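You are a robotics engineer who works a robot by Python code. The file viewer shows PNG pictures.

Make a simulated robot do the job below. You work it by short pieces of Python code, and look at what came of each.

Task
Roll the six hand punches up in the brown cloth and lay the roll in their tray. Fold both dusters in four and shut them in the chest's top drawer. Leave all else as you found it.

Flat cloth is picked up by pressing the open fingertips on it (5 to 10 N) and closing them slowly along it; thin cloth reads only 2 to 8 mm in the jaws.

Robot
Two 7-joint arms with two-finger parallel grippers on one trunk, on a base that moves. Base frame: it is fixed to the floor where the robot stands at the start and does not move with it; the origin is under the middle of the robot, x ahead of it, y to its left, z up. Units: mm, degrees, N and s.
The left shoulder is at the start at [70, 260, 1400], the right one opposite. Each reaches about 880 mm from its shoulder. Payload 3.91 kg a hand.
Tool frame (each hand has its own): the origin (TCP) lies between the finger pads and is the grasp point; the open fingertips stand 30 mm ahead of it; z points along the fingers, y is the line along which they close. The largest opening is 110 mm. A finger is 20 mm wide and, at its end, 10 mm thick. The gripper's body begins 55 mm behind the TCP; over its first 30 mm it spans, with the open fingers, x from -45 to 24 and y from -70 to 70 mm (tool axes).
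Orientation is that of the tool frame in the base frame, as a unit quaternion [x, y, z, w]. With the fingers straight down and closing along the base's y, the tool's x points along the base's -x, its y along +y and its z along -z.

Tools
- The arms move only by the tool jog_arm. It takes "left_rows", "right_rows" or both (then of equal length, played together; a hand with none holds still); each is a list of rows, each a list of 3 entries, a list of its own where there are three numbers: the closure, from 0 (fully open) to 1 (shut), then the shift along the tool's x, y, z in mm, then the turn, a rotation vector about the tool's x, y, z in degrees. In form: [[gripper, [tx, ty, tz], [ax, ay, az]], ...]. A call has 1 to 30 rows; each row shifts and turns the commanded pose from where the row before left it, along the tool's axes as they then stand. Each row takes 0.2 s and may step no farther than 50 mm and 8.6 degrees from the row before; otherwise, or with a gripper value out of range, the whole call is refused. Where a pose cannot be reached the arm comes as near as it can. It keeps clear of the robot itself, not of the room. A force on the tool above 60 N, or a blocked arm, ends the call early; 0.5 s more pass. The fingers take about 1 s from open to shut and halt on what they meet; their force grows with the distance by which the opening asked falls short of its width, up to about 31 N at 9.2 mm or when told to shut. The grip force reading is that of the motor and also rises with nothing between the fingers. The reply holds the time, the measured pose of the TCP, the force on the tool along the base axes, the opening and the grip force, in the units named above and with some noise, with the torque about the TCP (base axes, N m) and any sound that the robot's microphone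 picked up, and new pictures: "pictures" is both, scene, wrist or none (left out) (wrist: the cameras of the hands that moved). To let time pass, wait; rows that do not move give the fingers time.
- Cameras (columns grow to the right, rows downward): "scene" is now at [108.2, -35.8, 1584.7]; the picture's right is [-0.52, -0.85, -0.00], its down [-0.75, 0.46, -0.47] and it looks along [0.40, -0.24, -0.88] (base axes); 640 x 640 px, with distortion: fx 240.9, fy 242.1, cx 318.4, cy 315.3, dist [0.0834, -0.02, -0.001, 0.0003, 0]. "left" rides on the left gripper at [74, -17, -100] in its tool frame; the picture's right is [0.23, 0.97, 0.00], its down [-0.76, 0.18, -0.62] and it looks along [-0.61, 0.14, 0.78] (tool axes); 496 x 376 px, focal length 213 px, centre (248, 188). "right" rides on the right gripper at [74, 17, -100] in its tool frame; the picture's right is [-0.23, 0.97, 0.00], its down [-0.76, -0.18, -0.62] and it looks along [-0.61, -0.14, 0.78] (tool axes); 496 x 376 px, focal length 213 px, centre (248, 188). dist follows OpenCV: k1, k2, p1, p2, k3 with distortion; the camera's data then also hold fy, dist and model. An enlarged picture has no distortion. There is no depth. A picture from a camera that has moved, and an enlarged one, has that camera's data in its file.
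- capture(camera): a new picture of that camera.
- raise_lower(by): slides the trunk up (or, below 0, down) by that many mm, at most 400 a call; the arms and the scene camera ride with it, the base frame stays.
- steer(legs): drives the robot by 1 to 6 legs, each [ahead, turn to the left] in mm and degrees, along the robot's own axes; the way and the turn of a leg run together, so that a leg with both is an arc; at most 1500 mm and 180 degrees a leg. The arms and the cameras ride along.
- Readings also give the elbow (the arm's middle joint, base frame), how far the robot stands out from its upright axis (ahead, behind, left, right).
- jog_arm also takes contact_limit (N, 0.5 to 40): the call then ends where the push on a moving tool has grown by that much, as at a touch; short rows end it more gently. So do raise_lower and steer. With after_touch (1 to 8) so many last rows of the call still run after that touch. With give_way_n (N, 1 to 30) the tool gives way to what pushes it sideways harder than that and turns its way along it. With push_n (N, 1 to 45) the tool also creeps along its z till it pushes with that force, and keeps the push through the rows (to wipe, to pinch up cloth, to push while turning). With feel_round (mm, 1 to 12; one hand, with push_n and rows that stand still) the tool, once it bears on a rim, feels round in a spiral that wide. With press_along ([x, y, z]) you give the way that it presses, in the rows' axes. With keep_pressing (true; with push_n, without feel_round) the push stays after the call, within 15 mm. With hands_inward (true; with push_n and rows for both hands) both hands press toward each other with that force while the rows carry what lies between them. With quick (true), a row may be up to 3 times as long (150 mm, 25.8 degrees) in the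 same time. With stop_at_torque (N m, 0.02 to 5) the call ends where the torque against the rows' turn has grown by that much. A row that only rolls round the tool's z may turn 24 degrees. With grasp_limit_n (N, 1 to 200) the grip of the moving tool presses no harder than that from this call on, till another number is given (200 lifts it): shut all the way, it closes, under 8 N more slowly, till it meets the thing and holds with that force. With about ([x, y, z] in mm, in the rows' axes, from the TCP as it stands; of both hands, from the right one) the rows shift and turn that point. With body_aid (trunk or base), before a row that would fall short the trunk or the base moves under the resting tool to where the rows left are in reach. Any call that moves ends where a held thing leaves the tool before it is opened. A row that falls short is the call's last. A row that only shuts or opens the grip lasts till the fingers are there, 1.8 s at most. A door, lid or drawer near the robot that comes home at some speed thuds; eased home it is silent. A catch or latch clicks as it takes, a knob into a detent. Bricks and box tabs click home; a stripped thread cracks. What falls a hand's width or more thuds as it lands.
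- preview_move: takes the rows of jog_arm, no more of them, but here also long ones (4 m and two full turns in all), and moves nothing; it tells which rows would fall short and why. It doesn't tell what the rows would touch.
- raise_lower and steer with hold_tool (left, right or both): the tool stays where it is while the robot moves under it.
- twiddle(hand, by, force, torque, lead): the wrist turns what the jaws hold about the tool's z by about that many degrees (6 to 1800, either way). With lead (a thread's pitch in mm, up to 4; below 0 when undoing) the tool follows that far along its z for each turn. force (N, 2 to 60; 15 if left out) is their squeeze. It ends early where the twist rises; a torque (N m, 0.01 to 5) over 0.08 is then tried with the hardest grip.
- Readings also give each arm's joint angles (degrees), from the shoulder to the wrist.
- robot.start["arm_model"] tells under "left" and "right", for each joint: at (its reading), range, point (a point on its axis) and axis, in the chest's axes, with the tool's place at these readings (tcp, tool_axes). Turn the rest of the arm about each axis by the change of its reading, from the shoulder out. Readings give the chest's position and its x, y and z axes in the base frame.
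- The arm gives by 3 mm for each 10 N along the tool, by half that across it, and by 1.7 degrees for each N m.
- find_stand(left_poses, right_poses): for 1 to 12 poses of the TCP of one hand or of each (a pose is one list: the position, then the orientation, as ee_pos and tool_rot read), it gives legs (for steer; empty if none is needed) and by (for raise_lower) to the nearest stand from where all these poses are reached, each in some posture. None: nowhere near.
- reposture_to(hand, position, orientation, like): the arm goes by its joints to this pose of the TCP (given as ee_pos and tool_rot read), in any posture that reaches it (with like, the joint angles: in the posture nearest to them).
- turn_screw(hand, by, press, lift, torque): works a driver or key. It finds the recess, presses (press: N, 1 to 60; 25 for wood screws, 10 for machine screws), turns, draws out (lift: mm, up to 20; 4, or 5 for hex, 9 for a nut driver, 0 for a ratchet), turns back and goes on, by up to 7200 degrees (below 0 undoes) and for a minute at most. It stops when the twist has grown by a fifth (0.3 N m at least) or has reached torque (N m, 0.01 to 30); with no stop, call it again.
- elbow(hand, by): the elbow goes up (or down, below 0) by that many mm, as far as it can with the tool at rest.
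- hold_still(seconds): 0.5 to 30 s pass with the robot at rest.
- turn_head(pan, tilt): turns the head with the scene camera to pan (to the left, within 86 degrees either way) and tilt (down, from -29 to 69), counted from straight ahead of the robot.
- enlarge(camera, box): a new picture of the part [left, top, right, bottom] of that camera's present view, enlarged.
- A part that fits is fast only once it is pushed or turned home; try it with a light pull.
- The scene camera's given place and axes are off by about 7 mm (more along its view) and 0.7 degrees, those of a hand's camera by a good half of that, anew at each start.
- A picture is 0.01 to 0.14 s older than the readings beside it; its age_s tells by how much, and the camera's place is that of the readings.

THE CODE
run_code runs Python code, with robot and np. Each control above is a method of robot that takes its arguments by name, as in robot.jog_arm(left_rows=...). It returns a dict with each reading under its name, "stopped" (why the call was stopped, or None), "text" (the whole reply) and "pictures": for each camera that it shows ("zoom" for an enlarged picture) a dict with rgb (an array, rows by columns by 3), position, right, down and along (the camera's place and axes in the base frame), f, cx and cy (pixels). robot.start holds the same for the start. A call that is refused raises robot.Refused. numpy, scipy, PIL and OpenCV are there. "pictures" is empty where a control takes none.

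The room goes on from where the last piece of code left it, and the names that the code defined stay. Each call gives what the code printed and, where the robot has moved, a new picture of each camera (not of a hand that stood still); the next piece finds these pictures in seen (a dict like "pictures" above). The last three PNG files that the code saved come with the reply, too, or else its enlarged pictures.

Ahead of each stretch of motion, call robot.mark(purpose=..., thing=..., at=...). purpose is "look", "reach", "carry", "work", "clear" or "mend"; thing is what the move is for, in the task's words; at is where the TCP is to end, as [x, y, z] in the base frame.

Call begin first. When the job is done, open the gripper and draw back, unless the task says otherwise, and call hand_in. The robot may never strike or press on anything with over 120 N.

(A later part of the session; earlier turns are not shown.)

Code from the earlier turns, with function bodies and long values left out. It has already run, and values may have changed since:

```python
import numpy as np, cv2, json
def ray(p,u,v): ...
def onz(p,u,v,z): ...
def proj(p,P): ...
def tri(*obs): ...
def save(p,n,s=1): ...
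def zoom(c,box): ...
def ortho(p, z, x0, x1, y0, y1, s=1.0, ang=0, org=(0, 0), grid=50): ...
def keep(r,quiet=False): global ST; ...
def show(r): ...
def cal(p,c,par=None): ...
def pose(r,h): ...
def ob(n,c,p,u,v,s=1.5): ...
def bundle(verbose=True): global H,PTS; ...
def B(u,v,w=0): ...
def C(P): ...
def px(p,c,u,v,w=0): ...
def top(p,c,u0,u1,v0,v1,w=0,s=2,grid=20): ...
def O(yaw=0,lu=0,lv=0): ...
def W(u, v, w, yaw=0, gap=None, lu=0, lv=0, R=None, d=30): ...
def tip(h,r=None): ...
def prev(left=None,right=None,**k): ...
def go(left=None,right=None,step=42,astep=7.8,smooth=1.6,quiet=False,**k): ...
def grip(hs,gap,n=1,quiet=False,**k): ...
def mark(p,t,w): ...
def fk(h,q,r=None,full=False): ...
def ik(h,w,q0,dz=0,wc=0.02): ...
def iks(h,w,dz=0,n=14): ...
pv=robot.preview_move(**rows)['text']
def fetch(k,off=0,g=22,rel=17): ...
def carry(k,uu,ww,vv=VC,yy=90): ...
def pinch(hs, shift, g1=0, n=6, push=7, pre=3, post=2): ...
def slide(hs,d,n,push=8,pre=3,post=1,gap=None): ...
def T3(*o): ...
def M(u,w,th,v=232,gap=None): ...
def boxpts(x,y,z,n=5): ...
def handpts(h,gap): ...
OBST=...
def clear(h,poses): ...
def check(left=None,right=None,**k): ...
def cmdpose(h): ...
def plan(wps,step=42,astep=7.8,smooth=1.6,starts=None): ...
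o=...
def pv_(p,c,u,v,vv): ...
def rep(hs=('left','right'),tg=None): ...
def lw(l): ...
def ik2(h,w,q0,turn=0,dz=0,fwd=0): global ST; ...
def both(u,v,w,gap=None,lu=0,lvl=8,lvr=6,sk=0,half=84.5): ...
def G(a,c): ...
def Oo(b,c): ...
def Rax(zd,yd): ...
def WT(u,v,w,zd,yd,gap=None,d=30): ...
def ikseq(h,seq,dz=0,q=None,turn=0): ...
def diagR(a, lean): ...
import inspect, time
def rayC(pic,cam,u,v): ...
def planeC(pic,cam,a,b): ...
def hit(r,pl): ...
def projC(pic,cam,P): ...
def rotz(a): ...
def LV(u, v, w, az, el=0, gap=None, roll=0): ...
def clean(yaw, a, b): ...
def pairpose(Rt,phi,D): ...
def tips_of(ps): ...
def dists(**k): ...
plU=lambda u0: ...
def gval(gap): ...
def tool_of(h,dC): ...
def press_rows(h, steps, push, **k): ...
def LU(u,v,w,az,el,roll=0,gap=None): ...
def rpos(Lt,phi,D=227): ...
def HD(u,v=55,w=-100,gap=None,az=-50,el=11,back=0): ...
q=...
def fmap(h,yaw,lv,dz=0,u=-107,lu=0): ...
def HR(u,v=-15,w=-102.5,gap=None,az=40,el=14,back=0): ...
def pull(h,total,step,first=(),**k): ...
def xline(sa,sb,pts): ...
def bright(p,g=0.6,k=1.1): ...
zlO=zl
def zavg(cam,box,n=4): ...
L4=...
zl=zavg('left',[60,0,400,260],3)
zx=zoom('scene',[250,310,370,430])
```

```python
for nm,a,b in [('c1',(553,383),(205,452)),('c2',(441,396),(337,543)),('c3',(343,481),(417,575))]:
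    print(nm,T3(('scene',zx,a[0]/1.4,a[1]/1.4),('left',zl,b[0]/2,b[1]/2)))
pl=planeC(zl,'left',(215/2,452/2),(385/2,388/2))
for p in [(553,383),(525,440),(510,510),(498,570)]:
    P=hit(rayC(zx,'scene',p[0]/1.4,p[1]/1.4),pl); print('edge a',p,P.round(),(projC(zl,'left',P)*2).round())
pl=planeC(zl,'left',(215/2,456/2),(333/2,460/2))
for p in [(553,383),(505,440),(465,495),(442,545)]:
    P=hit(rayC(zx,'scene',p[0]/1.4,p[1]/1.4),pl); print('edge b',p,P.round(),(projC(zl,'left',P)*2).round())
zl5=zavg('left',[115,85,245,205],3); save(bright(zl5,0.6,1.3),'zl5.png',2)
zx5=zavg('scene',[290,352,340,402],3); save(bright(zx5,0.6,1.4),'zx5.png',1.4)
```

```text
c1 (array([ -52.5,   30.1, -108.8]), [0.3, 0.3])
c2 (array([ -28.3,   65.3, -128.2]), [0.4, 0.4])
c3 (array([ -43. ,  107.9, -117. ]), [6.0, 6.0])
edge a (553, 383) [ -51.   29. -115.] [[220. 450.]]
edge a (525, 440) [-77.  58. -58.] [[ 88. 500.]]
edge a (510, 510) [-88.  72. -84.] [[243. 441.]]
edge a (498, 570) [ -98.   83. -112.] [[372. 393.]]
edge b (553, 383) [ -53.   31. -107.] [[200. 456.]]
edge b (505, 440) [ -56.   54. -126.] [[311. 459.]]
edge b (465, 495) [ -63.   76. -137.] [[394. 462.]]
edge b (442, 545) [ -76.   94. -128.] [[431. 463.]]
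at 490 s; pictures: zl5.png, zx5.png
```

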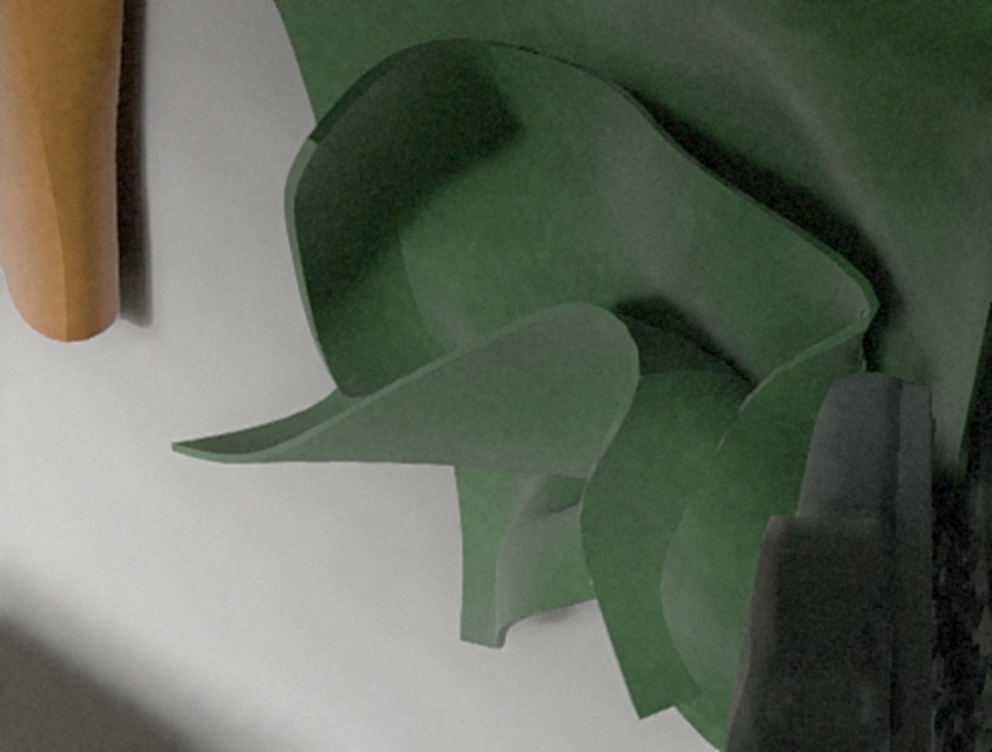

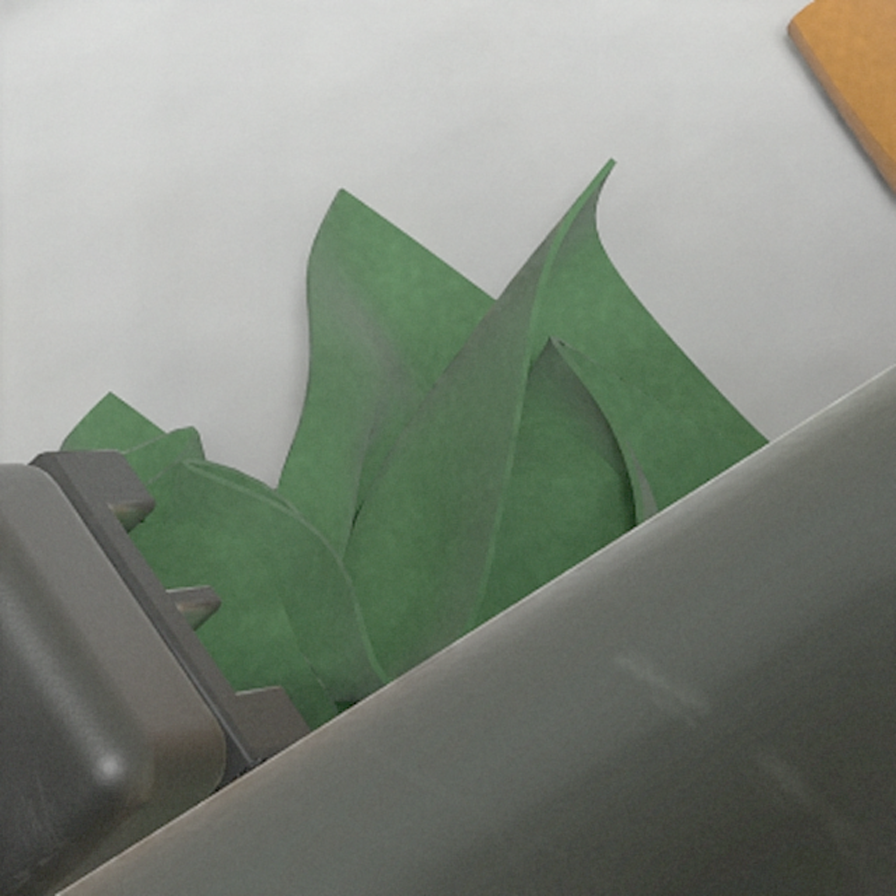

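```python
for w_ in (-100,-150,-200): print(np.round(px(zlO,'left',625/2,575/2,w_),0))
OBST['dhandle']=((-283,-238),(-100,100),(-110,-95))
print(tip('right'), ST['right_joint angles'])
Rw=[HR(-276,gap=36,back=0),HR(-276,gap=40,back=52),HR(-300,-150,-70,42,az=70,el=14),LV(-280,-215,45,85,14,gap=42,roll=70),LV(-125,-205,110,85,14,gap=40,roll=35),LV(25,-135,140,78,13,gap=40,roll=8),LV(105,20,168,72,11,gap=40)]
print('cam dirs',[np.round(C(w[1][:,0]*10+B(0,0,0))) for w in Rw])
check(right=Rw[1:])
```

```text
[-447. -693. -100.]
[-558. -908. -150.]
[ -670. -1123.  -200.]
[-260.2   -1.5 -109. ] [-12.7, 49.1, -117.7, 107.7, 78.3, 23.1, 114.2]
cam dirs [array([-6.,  8.,  2.]), array([-6.,  8.,  2.]), array([-7.,  4.,  5.]), array([-9., -0., -3.]), array([-6., -1., -8.]), array([ -2.,  -2., -10.]), array([ -1.,  -2., -10.])]
  right near: {('fin', 'dfront'): (19, 1), ('fin', 'dhandle'): (-7, 1), ('body', 'dhandle'): (23, 1), ('body', 'dfront'): (9, 12), ('body', 'dR'): (28, 11)}
28 rows: every row is in reach
at 490 s; pictures: scene
```

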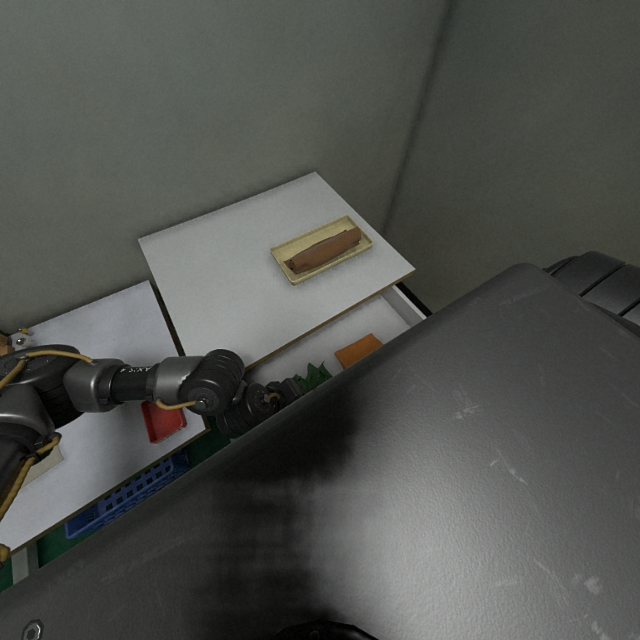

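```python
Rw=[HR(-276,gap=40,back=52),HR(-318,-150,-70,42,az=70,el=14),LV(-305,-215,62,85,14,gap=42,roll=70),LV(-125,-205,120,85,14,gap=40,roll=35),LV(25,-135,142,78,13,gap=40,roll=8),LV(105,30,165,72,11,gap=40)]
Lw=[W(-101,115,-85,-356,lv=-29),W(-100,88,5,-335,lv=-31),W(-85,80,110,-290,lv=-28),W(-15,115,185,-230,lv=-18),W(85,165,245,-165,lv=-10),W(150,190,272,-112,lv=-4)]
check(left=Lw,right=Rw)
print(dists(left=Lw,right=Rw)[0])
```

```text
left near: {('fin', 'dfloor'): (21, 1), ('body', 'dL'): (19, 1), ('cam', 'dfront'): (21, 1)}
  right near: {('fin', 'dfront'): (19, 1), ('fin', 'dhandle'): (-7, 1), ('body', 'dhandle'): (23, 1)}
38 rows: every row is in reach
[215. 241. 260. 275. 291. 307. 318. 325. 332. 340. 347. 355. 364. 368. 366. 361. 357. 353. 350. 348. 346. 344. 341. 338. 335. 333. 330. 328. 325.
 322. 309. 290. 272. 254. 236. 218. 203. 198.]
at 490 s; pictures: scene
```

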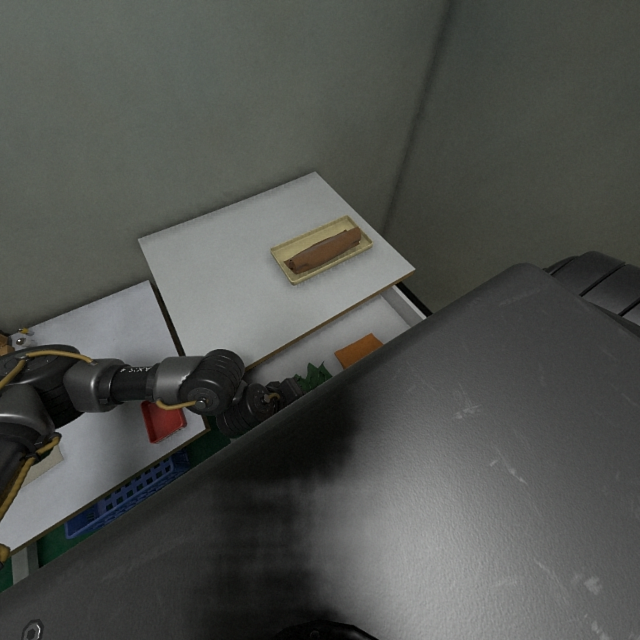

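```python
mark('mend','green duster',Rw[-1])
grip(['right'],38,quiet=True)
go(left=Lw,right=Rw)
zx=zavg('scene',[110,190,270,350],2); save(bright(zx,0.75,1.15),'zx.png',1.4)
zz=zavg('right',[170,40,390,230],2); save(bright(zz,0.7,1.2),'zz.png',2)
zy=zavg('left',[150,0,370,200],2); save(bright(zy,0.7,1.1),'zy.png',2)
```

```text
t 500.0 stopped: None []
  left tip [149.8 190.4 271.8]  err [-0.3  0.3 -0.2] F [0.  0.4 0. ] gap 3.1 gf 30.9 elb [ 38. 436. 580.] q [ 128.    3. -106.   92.  -70.   38.   70.]
  right tip [103.9  30.  166.9]  err [-1.3  0.1  1.9] F [ 0.3 -1.1 -1.7] gap 41.0 gf 0.1 elb [-162. -408.  207.] q [ 30.  65. -40. 130. -25.  10.  66.]
at 501 s; pictures: scene, right, left, zx.png, zz.png, zy.png
```

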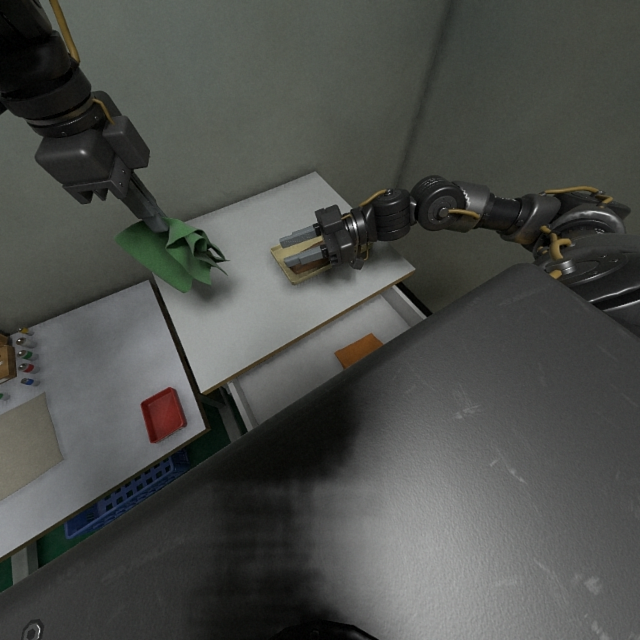

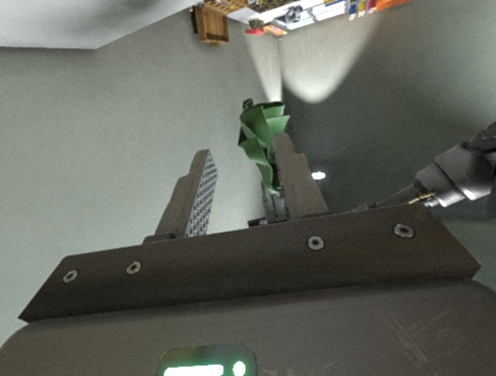

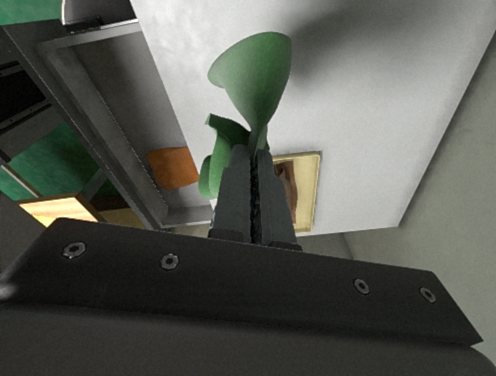

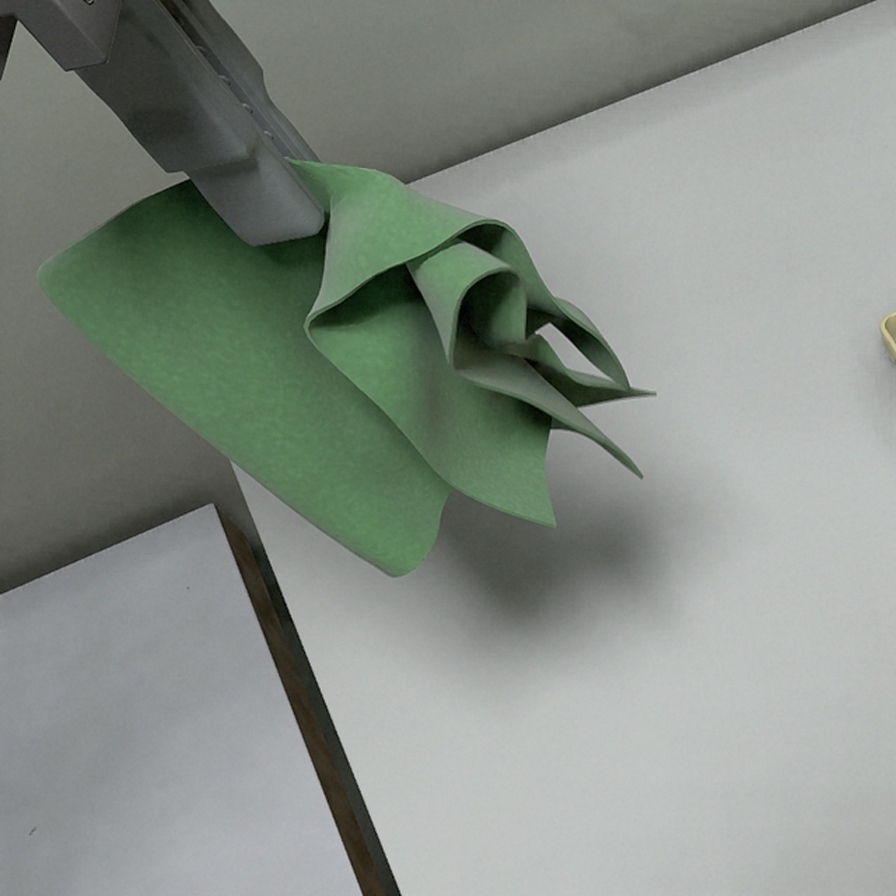

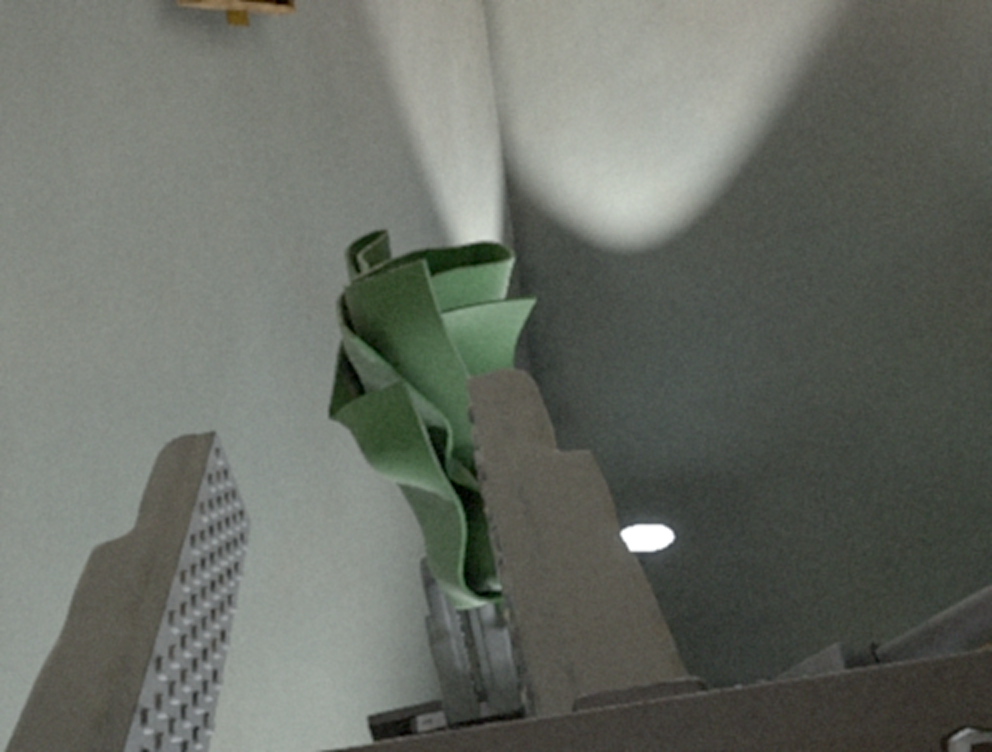

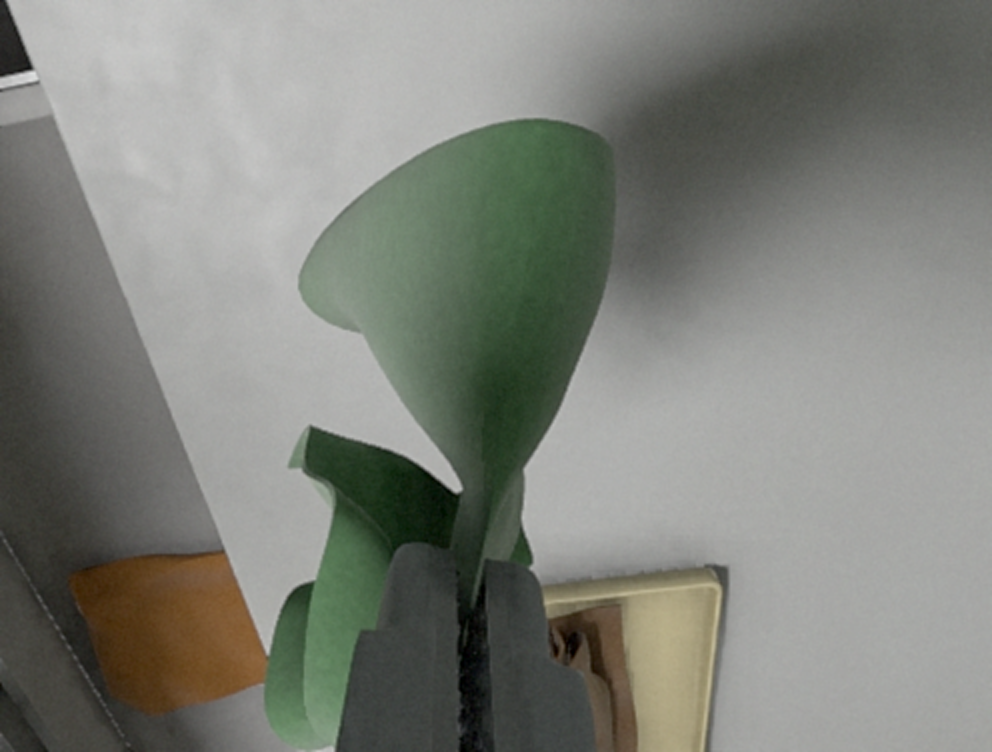

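```python
time.sleep(1)
zx=zavg('scene',[165,215,245,295],2); save(bright(zx,0.75,1.15),'zx.png',1.4)
zz=zavg('right',[215,85,315,185],2); save(bright(zz,0.7,1.2),'zz.png',2)
```

```text
at 501 s; pictures: zx.png, zz.png
```

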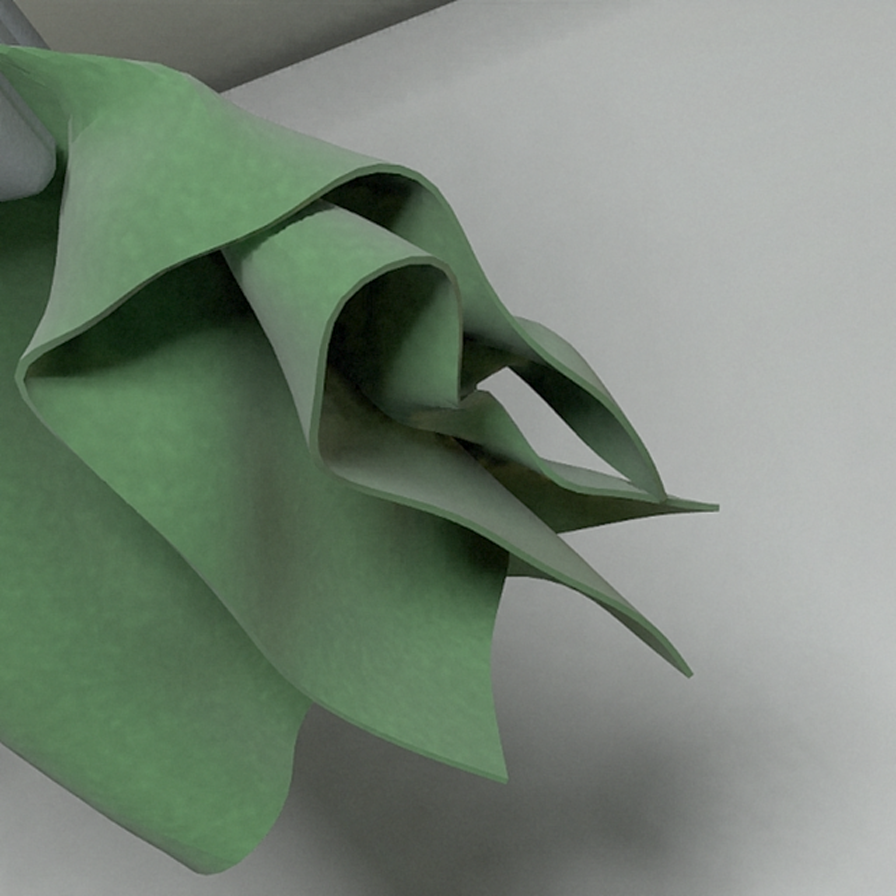

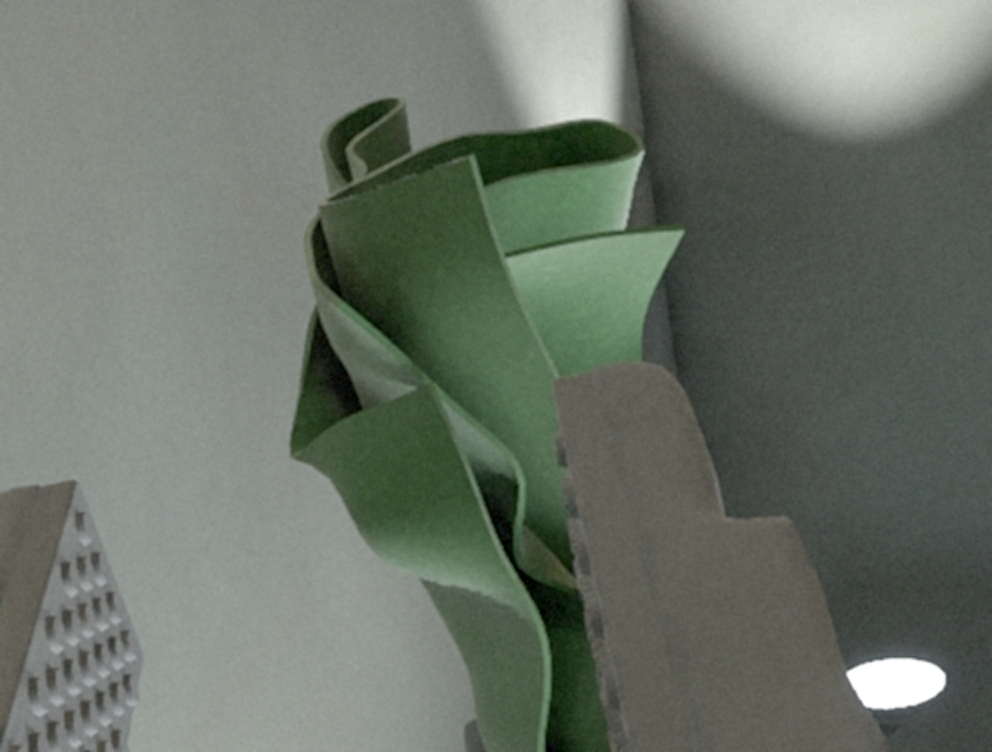

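```python
for nm,a,b in [('A',(508,780),(684,231)),('B',(691,676),(473,156)),('C',(719,508),(335,303)),('C2',(719,508),(473,156)),('D',(665,498),(430,383))]:
    print(nm,T3(('scene',zx,a[0]/1.4,a[1]/1.4),('right',zz,b[0]/2,b[1]/2)))
def edge3(pa,ca,sa,pts,pb,cb,sb,l0,l1):
    pl=planeC(pb,cb,(l0[0]/sb,l0[1]/sb),(l1[0]/sb,l1[1]/sb))
    for p in pts:
        P=hit(rayC(pa,ca,p[0]/sa,p[1]/sa),pl); print('  ',p,P.round(),(projC(pb,cb,P)*sb).round())
print('B upper edge'); edge3(zx,'scene',1.4,[(691,676),(640,630),(580,590),(480,528)],zz,'right',2,(473,156),(552,372))
print('B lower edge'); edge3(zx,'scene',1.4,[(691,676),(630,625),(570,588),(510,576)],zz,'right',2,(473,156),(322,206))
print('A upper edge'); edge3(zx,'scene',1.4,[(508,780),(400,745),(310,700)],zz,'right',2,(684,231),(645,310))
print('A lower edge'); edge3(zx,'scene',1.4,[(508,780),(492,680),(505,570)],zz,'right',2,(684,231),(510,255))
```

```text
A (array([102.2, 177.5, 173.3]), [0.2, 0.2])
B (array([124.9, 144.4, 151.7]), [0.2, 0.2])
C (array([143.9, 126.3, 165.9]), [0.0, 0.0])
C2 (array([131. , 130.9, 159.9]), [14.0, 14.0])
D (array([134.8, 134.2, 181.7]), [0.1, 0.1])
B upper edge
   (691, 676) [125. 144. 152.] [[475. 161.]]
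   (640, 630) [123. 148. 169.] [[514. 269.]]
   (580, 590) [122. 153. 184.] [[545. 352.]]
   (480, 528) [121. 162. 205.] [[584. 460.]]
B lower edge
   (691, 676) [125. 144. 152.] [[470. 157.]]
   (630, 625) [140. 149. 154.] [[394. 182.]]
   (570, 588) [151. 155. 156.] [[342. 199.]]
   (510, 576) [158. 163. 157.] [[324. 205.]]
A upper edge
   (508, 780) [102. 178. 173.] [[685. 229.]]
   (400, 745) [110. 189. 182.] [[662. 275.]]
   (310, 700) [117. 197. 192.] [[639. 321.]]
A lower edge
   (508, 780) [102. 178. 173.] [[687. 231.]]
   (492, 680) [124. 173. 172.] [[551. 249.]]
   (505, 570) [147. 163. 169.] [[399. 270.]]
at 501 s; pictures: none, as the robot has not moved
```

```python
Rw=[LV(106,102,160,46,2,gap=26),LV(111,134,159.5,35,0,gap=24),LV(142.5,153.5,160,32,0,gap=24)]
check(right=Rw,step=20,astep=5)
```

```text
right near: {}
12 rows: every row is in reach
at 501 s; pictures: scene
```

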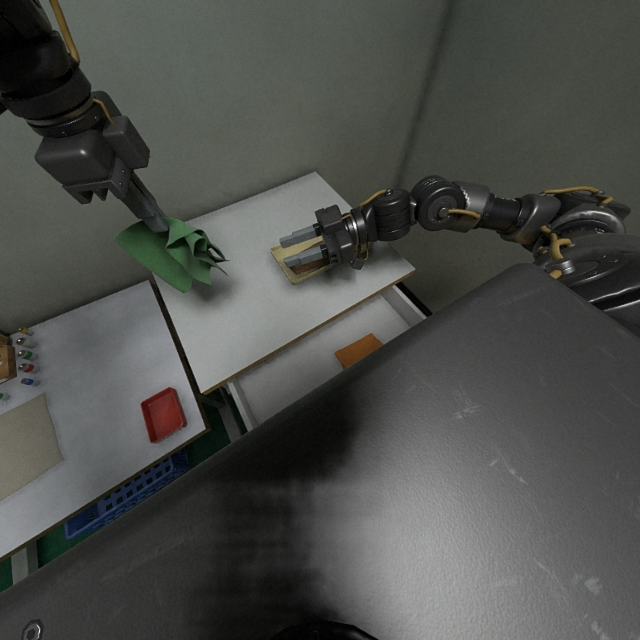

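```python
rows,poses=plan({'right':Rw},step=20,astep=5)
pv=robot.preview_move(right_rows=rows['right']); print(pv['text'][:700])
o=fk('right',np.array(ST['right_joint angles']),full=True); print(type(o),len(o),[np.shape(x) for x in o])
q=np.array(ST['right_joint angles'])
for w_ in Rw:
    q=ik('right',w_,q)[0]; o=fk('right',q,full=True); print(q.round(),[C(p).round() for p in o[2][3:6]])
```

```text
Traceback (most recent call last):
  File "code216", line 2, in <module>
    pv=robot.preview_move(right_rows=rows['right']); print(pv['text'][:700])
                                     ~~~~^^^^^^^^^
KeyError: 'right'
at 501 s; pictures: none, as the robot has not moved
```

```python
print(rows.keys())
pv=robot.preview_move(**rows); print(pv['text'][:700])
o=fk('right',np.array(ST['right_joint angles']),full=True); print(type(o),len(o),[np.shape(x) for x in o])
q=np.array(ST['right_joint angles'])
for w_ in Rw:
    q=ik('right',w_,q)[0]; o=fk('right',q,full=True); print(q.round(),[C(p).round() for p in o[2][3:6]])
```

```text
dict_keys(['right_rows'])
every row is in reach
<class 'tuple'> 3 [(3,), (3, 3), (7, 3)]
[ 14.  44. -45. 142.   0. -31.  40.] [array([-182., -321.,   76.]), array([ -75., -123.,  139.]), array([-47., -56., 168.])]
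[  5.  25. -46. 143.  15. -41.  11.] [array([-219., -210.,   -1.]), array([-112.,  -33.,  109.]), array([-69.,   8., 159.])]
[ 11.  20. -52. 138.  25. -43.   5.] [array([-182., -182.,   -3.]), array([-90.,   3., 108.]), array([-44.,  37., 160.])]
at 501 s; pictures: scene
```

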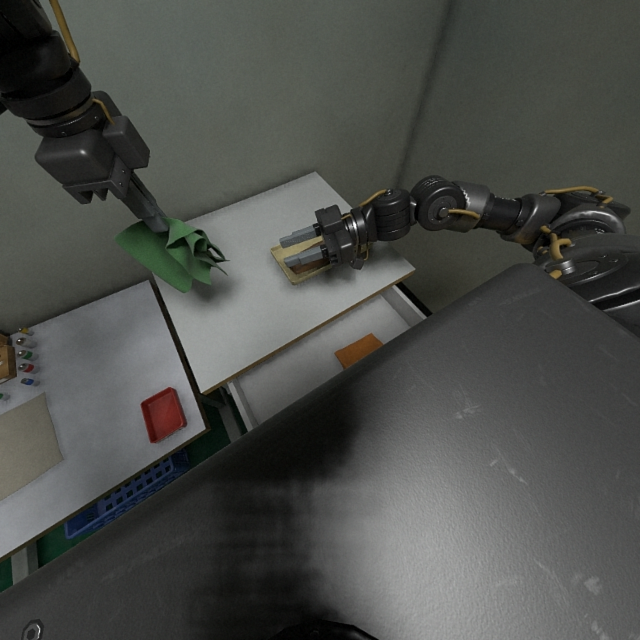

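```python
lu,lv,_=rotz(42)@np.array([0,-4,0])
Lt=W(150,190,272,-70,lu=lu,lv=lv)
Bn=np.array([150,190,0])+rotz(42)@np.array([124.9-150,144.4-190,151.7]); print(Bn)
zd=np.array([np.cos(np.radians(66)),np.sin(np.radians(66)),0])
pre=Bn-zd*32+[0,0,9]
Rt=LV(*pre,66,2,gap=26)
q=ik('right',Rt,np.array(ST['right_joint angles']))[0]; print(q.round(),C(fk('right',q,full=True)[2][3]).round())
check(left=[Lt],right=[Rt],step=16,astep=4.5)
mark('reach','green duster',Rt)
go(left=[Lt],right=[Rt],step=16,astep=4.5)
time.sleep(1)
zx=zavg('scene',[165,205,255,295],2); save(bright(zx,0.75,1.15),'zx.png',1.4)
zz=zavg('right',[185,70,325,200],2); save(bright(zz,0.7,1.2),'zz.png',2)
```

```text
[161.9 139.3 151.7]
[ 31.  48. -46. 125. -18.  -1.  58.] [-116. -341.  129.]
  left near: {}
  right near: {}
11 rows: every row is in reach
t 503.5 stopped: None []
  left tip [150.5 189.8 271.4]  err [ 0.6 -0.1 -0.6] F [-0.1  0.5  0. ] gap 3.1 gf 30.6 elb [ 37. 434. 582.] q [ 129.    3. -105.   94.  -70.   35.  114.]
  right tip [148.3 110.3 160.3]  err [-0.5  0.1 -0.3] F [ 0.2 -1.5 -2.1] gap 25.0 gf 0.2 elb [-117. -339.  127.] q [ 30.  48. -45. 125. -20.  -2.  58.]
at 505 s; pictures: scene, right, left, zx.png, zz.png
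```

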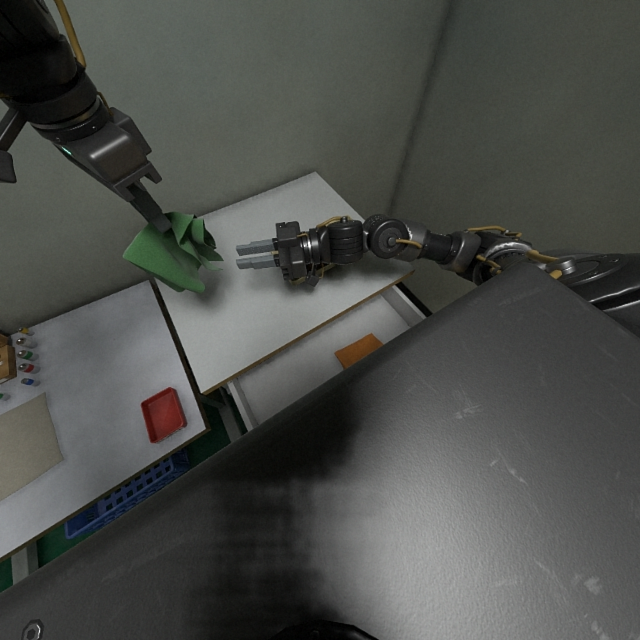

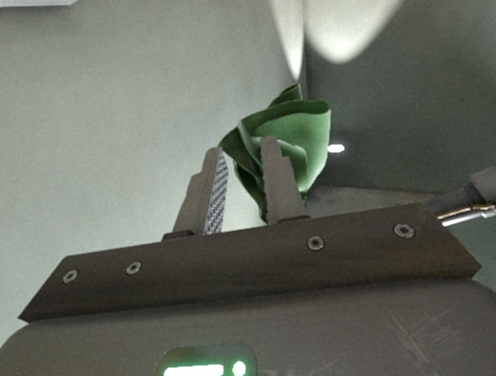

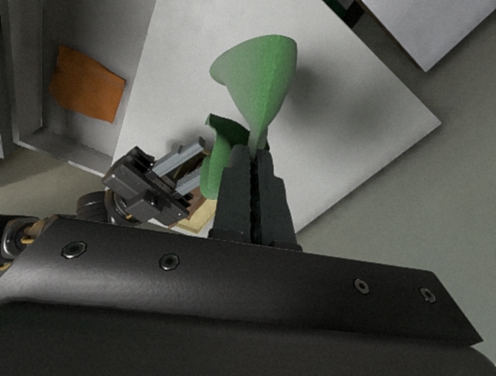

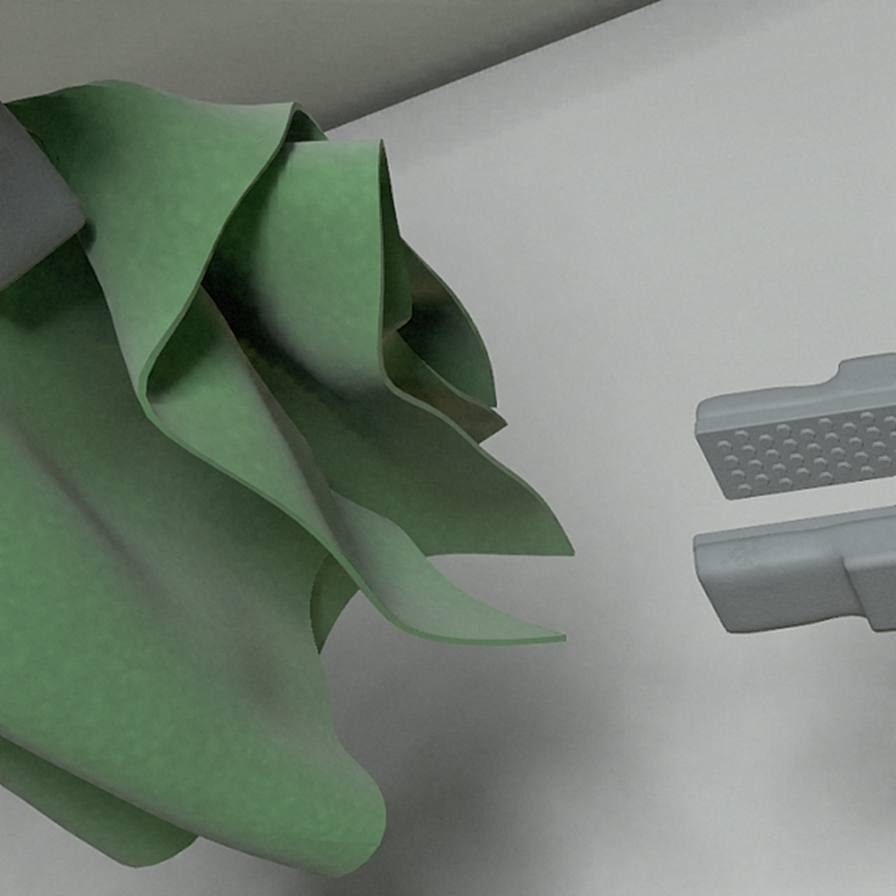

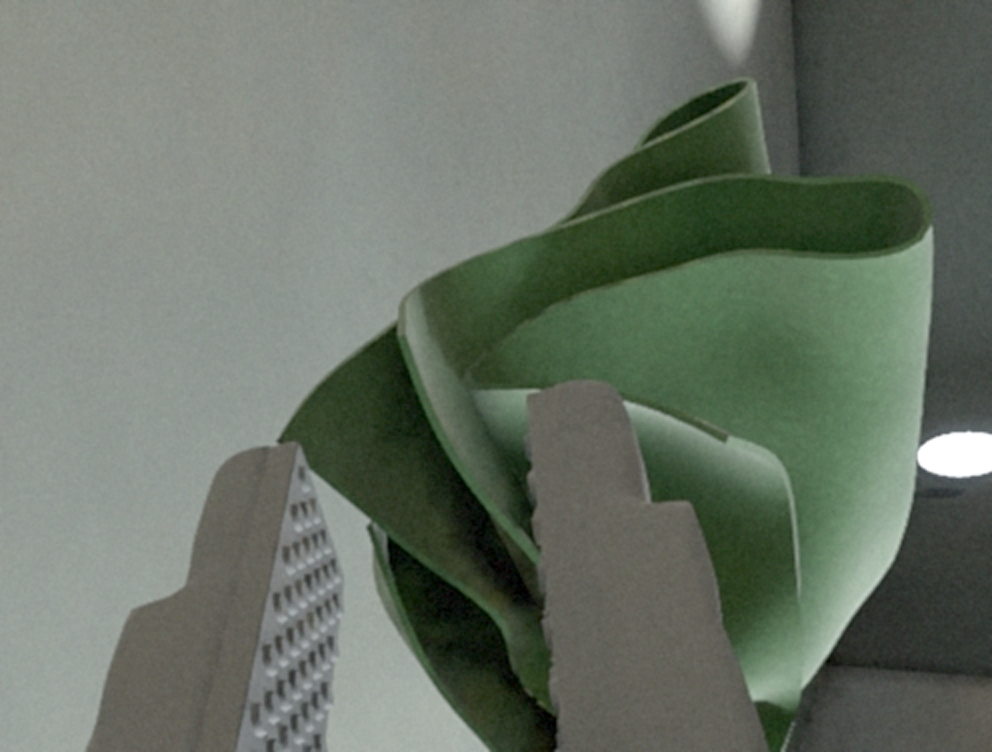

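```python
for nm,a,b in [('A',(567,637),(728,438)),('B',(574,554),(400,335)),('C',(507,424),(280,440)),('D',(497,406),(370,525))]:
    print(nm,T3(('scene',zx,a[0]/1.4,a[1]/1.4),('right',zz,b[0]/2,b[1]/2)))
print('B upper edge'); edge3(zx,'scene',1.4,[(574,554),(540,497),(480,445),(420,403)],zz,'right',2,(400,335),(470,490))
print('B lower edge'); edge3(zx,'scene',1.4,[(574,554),(520,554),(470,553),(428,556)],zz,'right',2,(400,335),(408,296))
print('A lower edge'); edge3(zx,'scene',1.4,[(567,637),(490,605),(430,560),(390,520)],zz,'right',2,(728,438),(620,398))
```

```text
A (array([124.7, 146.5, 172.8]), [0.3, 0.3])
B (array([164.6, 136.8, 151.7]), [0.1, 0.1])
C (array([189. , 135.8, 166.5]), [0.1, 0.1])
D (array([178.1, 136.3, 181.3]), [0.1, 0.1])
B upper edge
   (574, 554) [164. 137. 152.] [[402. 339.]]
   (540, 497) [161. 138. 173.] [[461. 471.]]
   (480, 445) [161. 143. 190.] [[498. 552.]]
   (420, 403) [163. 149. 203.] [[519. 599.]]
B lower edge
   (574, 554) [165. 137. 152.] [[400. 337.]]
   (520, 554) [169. 146. 153.] [[403. 321.]]
   (470, 553) [173. 154. 155.] [[405. 309.]]
   (428, 556) [176. 162. 155.] [[408. 294.]]
A lower edge
   (567, 637) [126. 146. 172.] [[715. 433.]]
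   (490, 605) [142. 156. 171.] [[622. 399.]]
   (430, 560) [166. 162. 164.] [[482. 347.]]
   (390, 520) [188. 165. 157.] [[354. 300.]]
at 505 s; pictures: none, as the robot has not moved
```

```python
Bn=np.array([164.2,137,151.7])
p1=Bn-zd*10+[0,0,8]; p2=Bn+zd*20+[0,0,8.5]
go(right=[LV(*p1,66,1,gap=21),LV(*p2,66,0,gap=21)],step=14,quiet=True)
zx=zavg('scene',[175,225,245,295],1); save(bright(zx,0.75,1.15),'zx0.png',1.2)
grip(['right'],0)
zx=zavg('scene',[175,225,245,295],1); save(bright(zx,0.75,1.15),'zx.png',1.2)
zz=zavg('right',[185,80,325,210],2); save(bright(zz,0.7,1.2),'zz.png',2)
```

```text
t 507.6 stopped: None []
  right tip [173.  154.2 159.9]  F [-0.1 -1.5 -2. ] gap 2.0 gf 30.7 elb [ -88. -296.  103.] q [ 32.  39. -47. 120. -20.  -4.  55.]
at 508 s; pictures: scene, right, zx0.png, zx.png, zz.png
```

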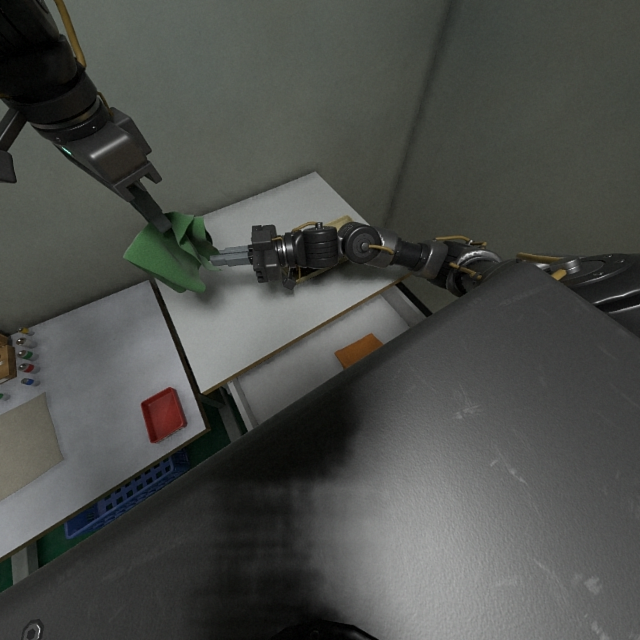

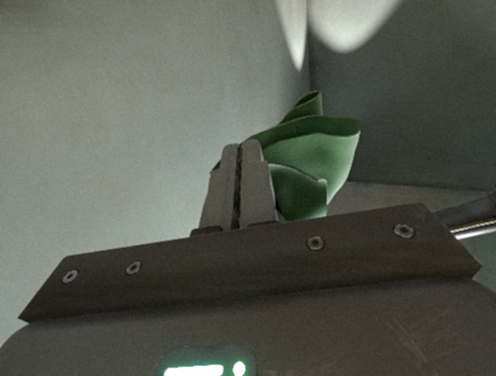

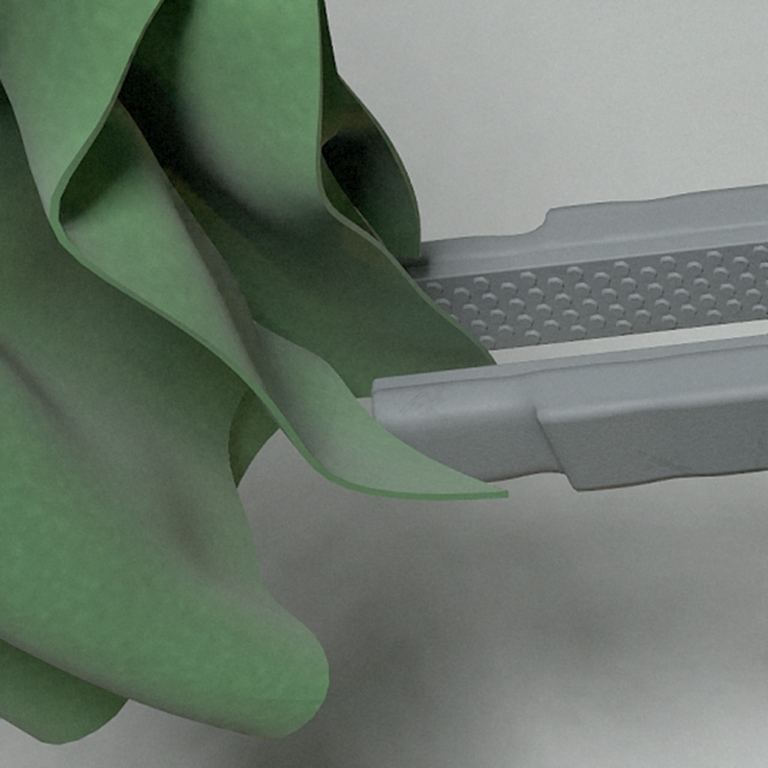

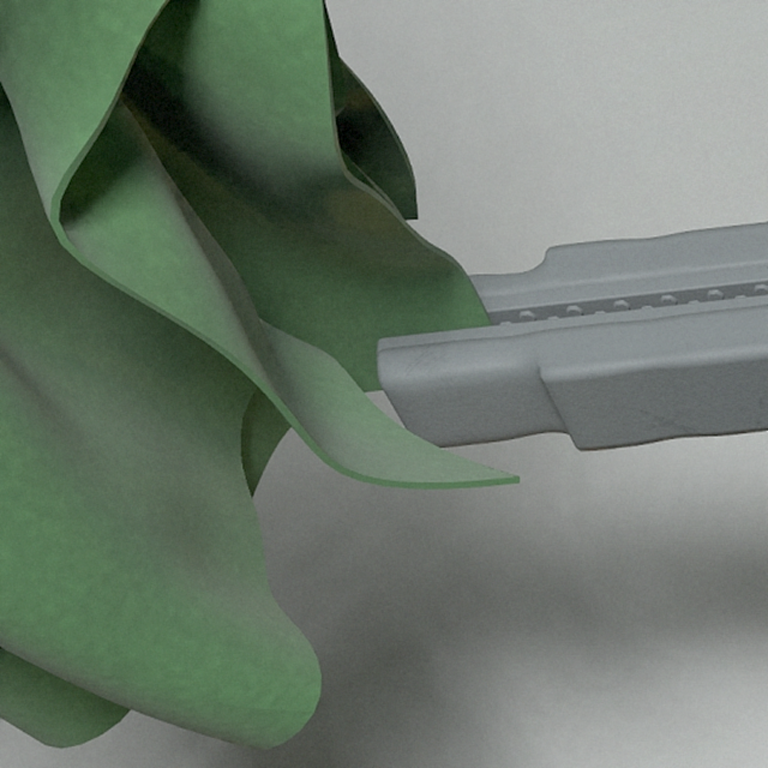

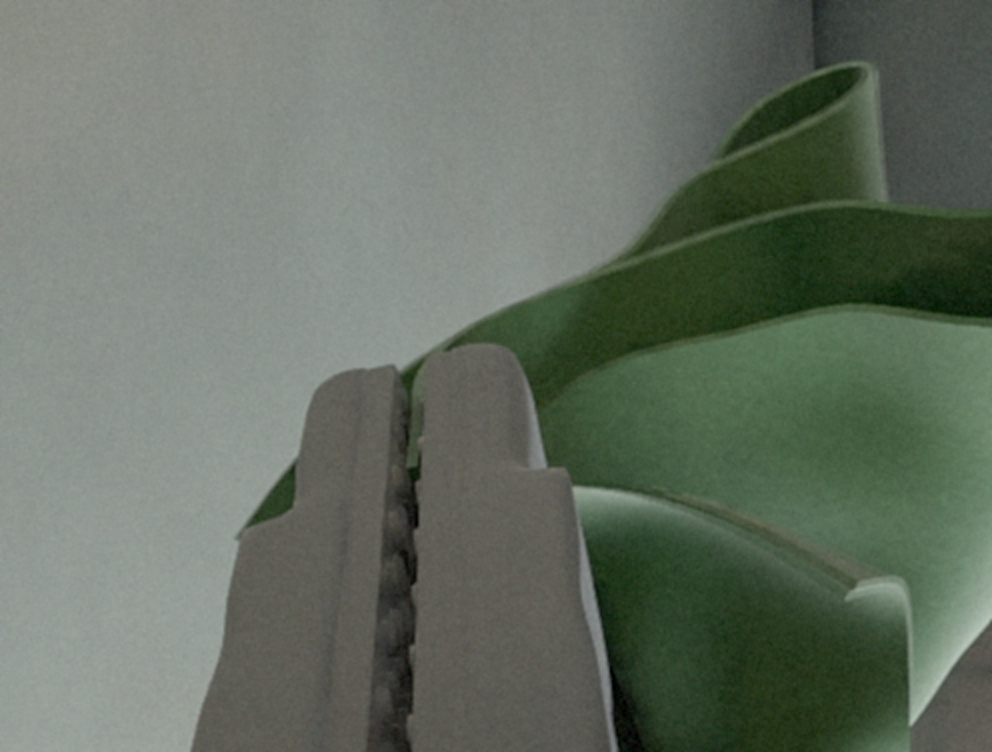

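```python
Rw=[LV(135,135,205,72,30),LV(135,122,270,95,62),W(150,115,335,140,lu=12,lv=6),W(165,110,384,182,lu=18,lv=-3)]
Lw=[W(192,200,262,-70,lv=-8,gap=0),W(195,225,275,-76,lv=-25,gap=40),LV(175,275,225,-88,42,gap=44),LV(155,285,165,-90,12,gap=40)]
check(left=Lw,right=Rw,astep=6.5)
print(dists(left=Lw,right=Rw,astep=6.5)[0])
rows,poses=plan({'left':Lw,'right':Rw},astep=6.5); print([round(r[0],2) for r in rows['left_rows']])
```

```text
left near: {}
  right near: {}
28 rows: every row is in reach
[115. 107. 100.  98. 100. 103. 104. 105. 107. 111. 115. 120. 125. 131. 139. 148. 157. 168. 179. 191. 202. 213. 225. 237. 250. 264. 276. 281.]
[1.0, 1.0, 1.0, 1.0, 1.0, 0.97, 0.92, 0.86, 0.8, 0.74, 0.68, 0.64, 0.63, 0.63, 0.62, 0.62, 0.61, 0.61, 0.61, 0.6, 0.6, 0.61, 0.61, 0.62, 0.62, 0.63, 0.63, 0.64]
at 508 s; pictures: scene
```

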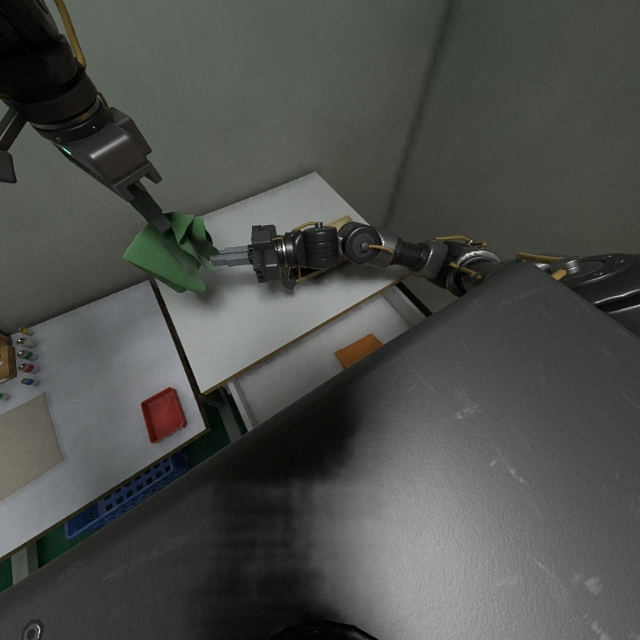

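```python
print(rep())
print(Lw); print(Rw)
```

```text
t 507.6 stopped: None []
  left tip [150.5 190.1 271.4]  F [-0.2  0.6 -0.1] gap 3.1 gf 31.0 elb [ 37. 434. 582.] q [ 129.    3. -105.   94.  -70.   35.  114.]
  right tip [173.  154.2 159.9]  F [-0.1 -1.5 -2. ] gap 2.0 gf 30.7 elb [ -88. -296.  103.] q [ 32.  39. -47. 120. -20.  -4.  55.]
None
[(array([ 656.1,  -98.5, 1191.7]), array([[-0.2,  1. , -0. ],
       [ 1. ,  0.2, -0.1],
       [-0.1, -0. , -1. ]]), 0), (array([ 665.2,  -66.2, 1202.2]), array([[-0.1,  1. , -0.1],
       [ 0.9,  0. , -0.4],
       [-0.4, -0.1, -0.9]]), 40), (array([ 655.9,   -3.7, 1145.1]), array([[ 0.1,  1. , -0.1],
       [ 0.7, -0.2, -0.7],
       [-0.7, -0. , -0.7]]), 44), (array([ 640.2,   16.6, 1071.3]), array([[ 0. ,  1. , -0.2],
       [ 0.2, -0.2, -1. ],
       [-1. ,  0. , -0.2]]), 40)]
[(array([ 574.7, -178.7, 1120. ]), array([[-0.2, -0.9,  0.4],
       [-0.4,  0.5,  0.8],
       [-0.9, -0. , -0.5]]), None), (array([ 583.4, -182.7, 1196.5]), array([[-0.1, -1. ,  0. ],
       [-0.9,  0.1,  0.5],
       [-0.5,  0. , -0.9]]), None), (array([ 591.6, -180.3, 1264.2]), array([[ 0.6, -0.7,  0.2],
       [-0.8, -0.6,  0.1],
       [ 0.1, -0.2, -1. ]]), None), (array([ 603.2, -182.8, 1312.5]), array([[ 0.9, -0.2,  0.3],
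       [-0.1, -1. , -0.1],
       [ 0.3,  0.1, -0.9]]), None)]
at 508 s; pictures: none, as the robot has not moved
```

```python
check(left=Lw,right=Rw,astep=6.5)
mark('carry','green duster',Rw[-1])
go(left=Lw,right=Rw,astep=6.5)
```

```text
left near: {}
  right near: {}
28 rows: every row is in reach
t 515.2 stopped: None []
  left tip [154.9 284.3 165.2]  err [-0.2 -0.6  0.1] F [-0.2  0.4 -0.1] gap 39.4 gf 0.1 elb [-24. 738. 299.] q [ 79.  55. -98. 111.  -7.  30.  69.]
  right tip [164.6 110.  383.4]  err [-0.5 -0.1 -0.6] F [-0.4 -1.1 -0.2] gap 2.0 gf 31.3 elb [-62. -89. 668.] q [ 149.    6. -114.   99.  -68.   37.   -3.]
at 515 s; pictures: scene, right, left
```

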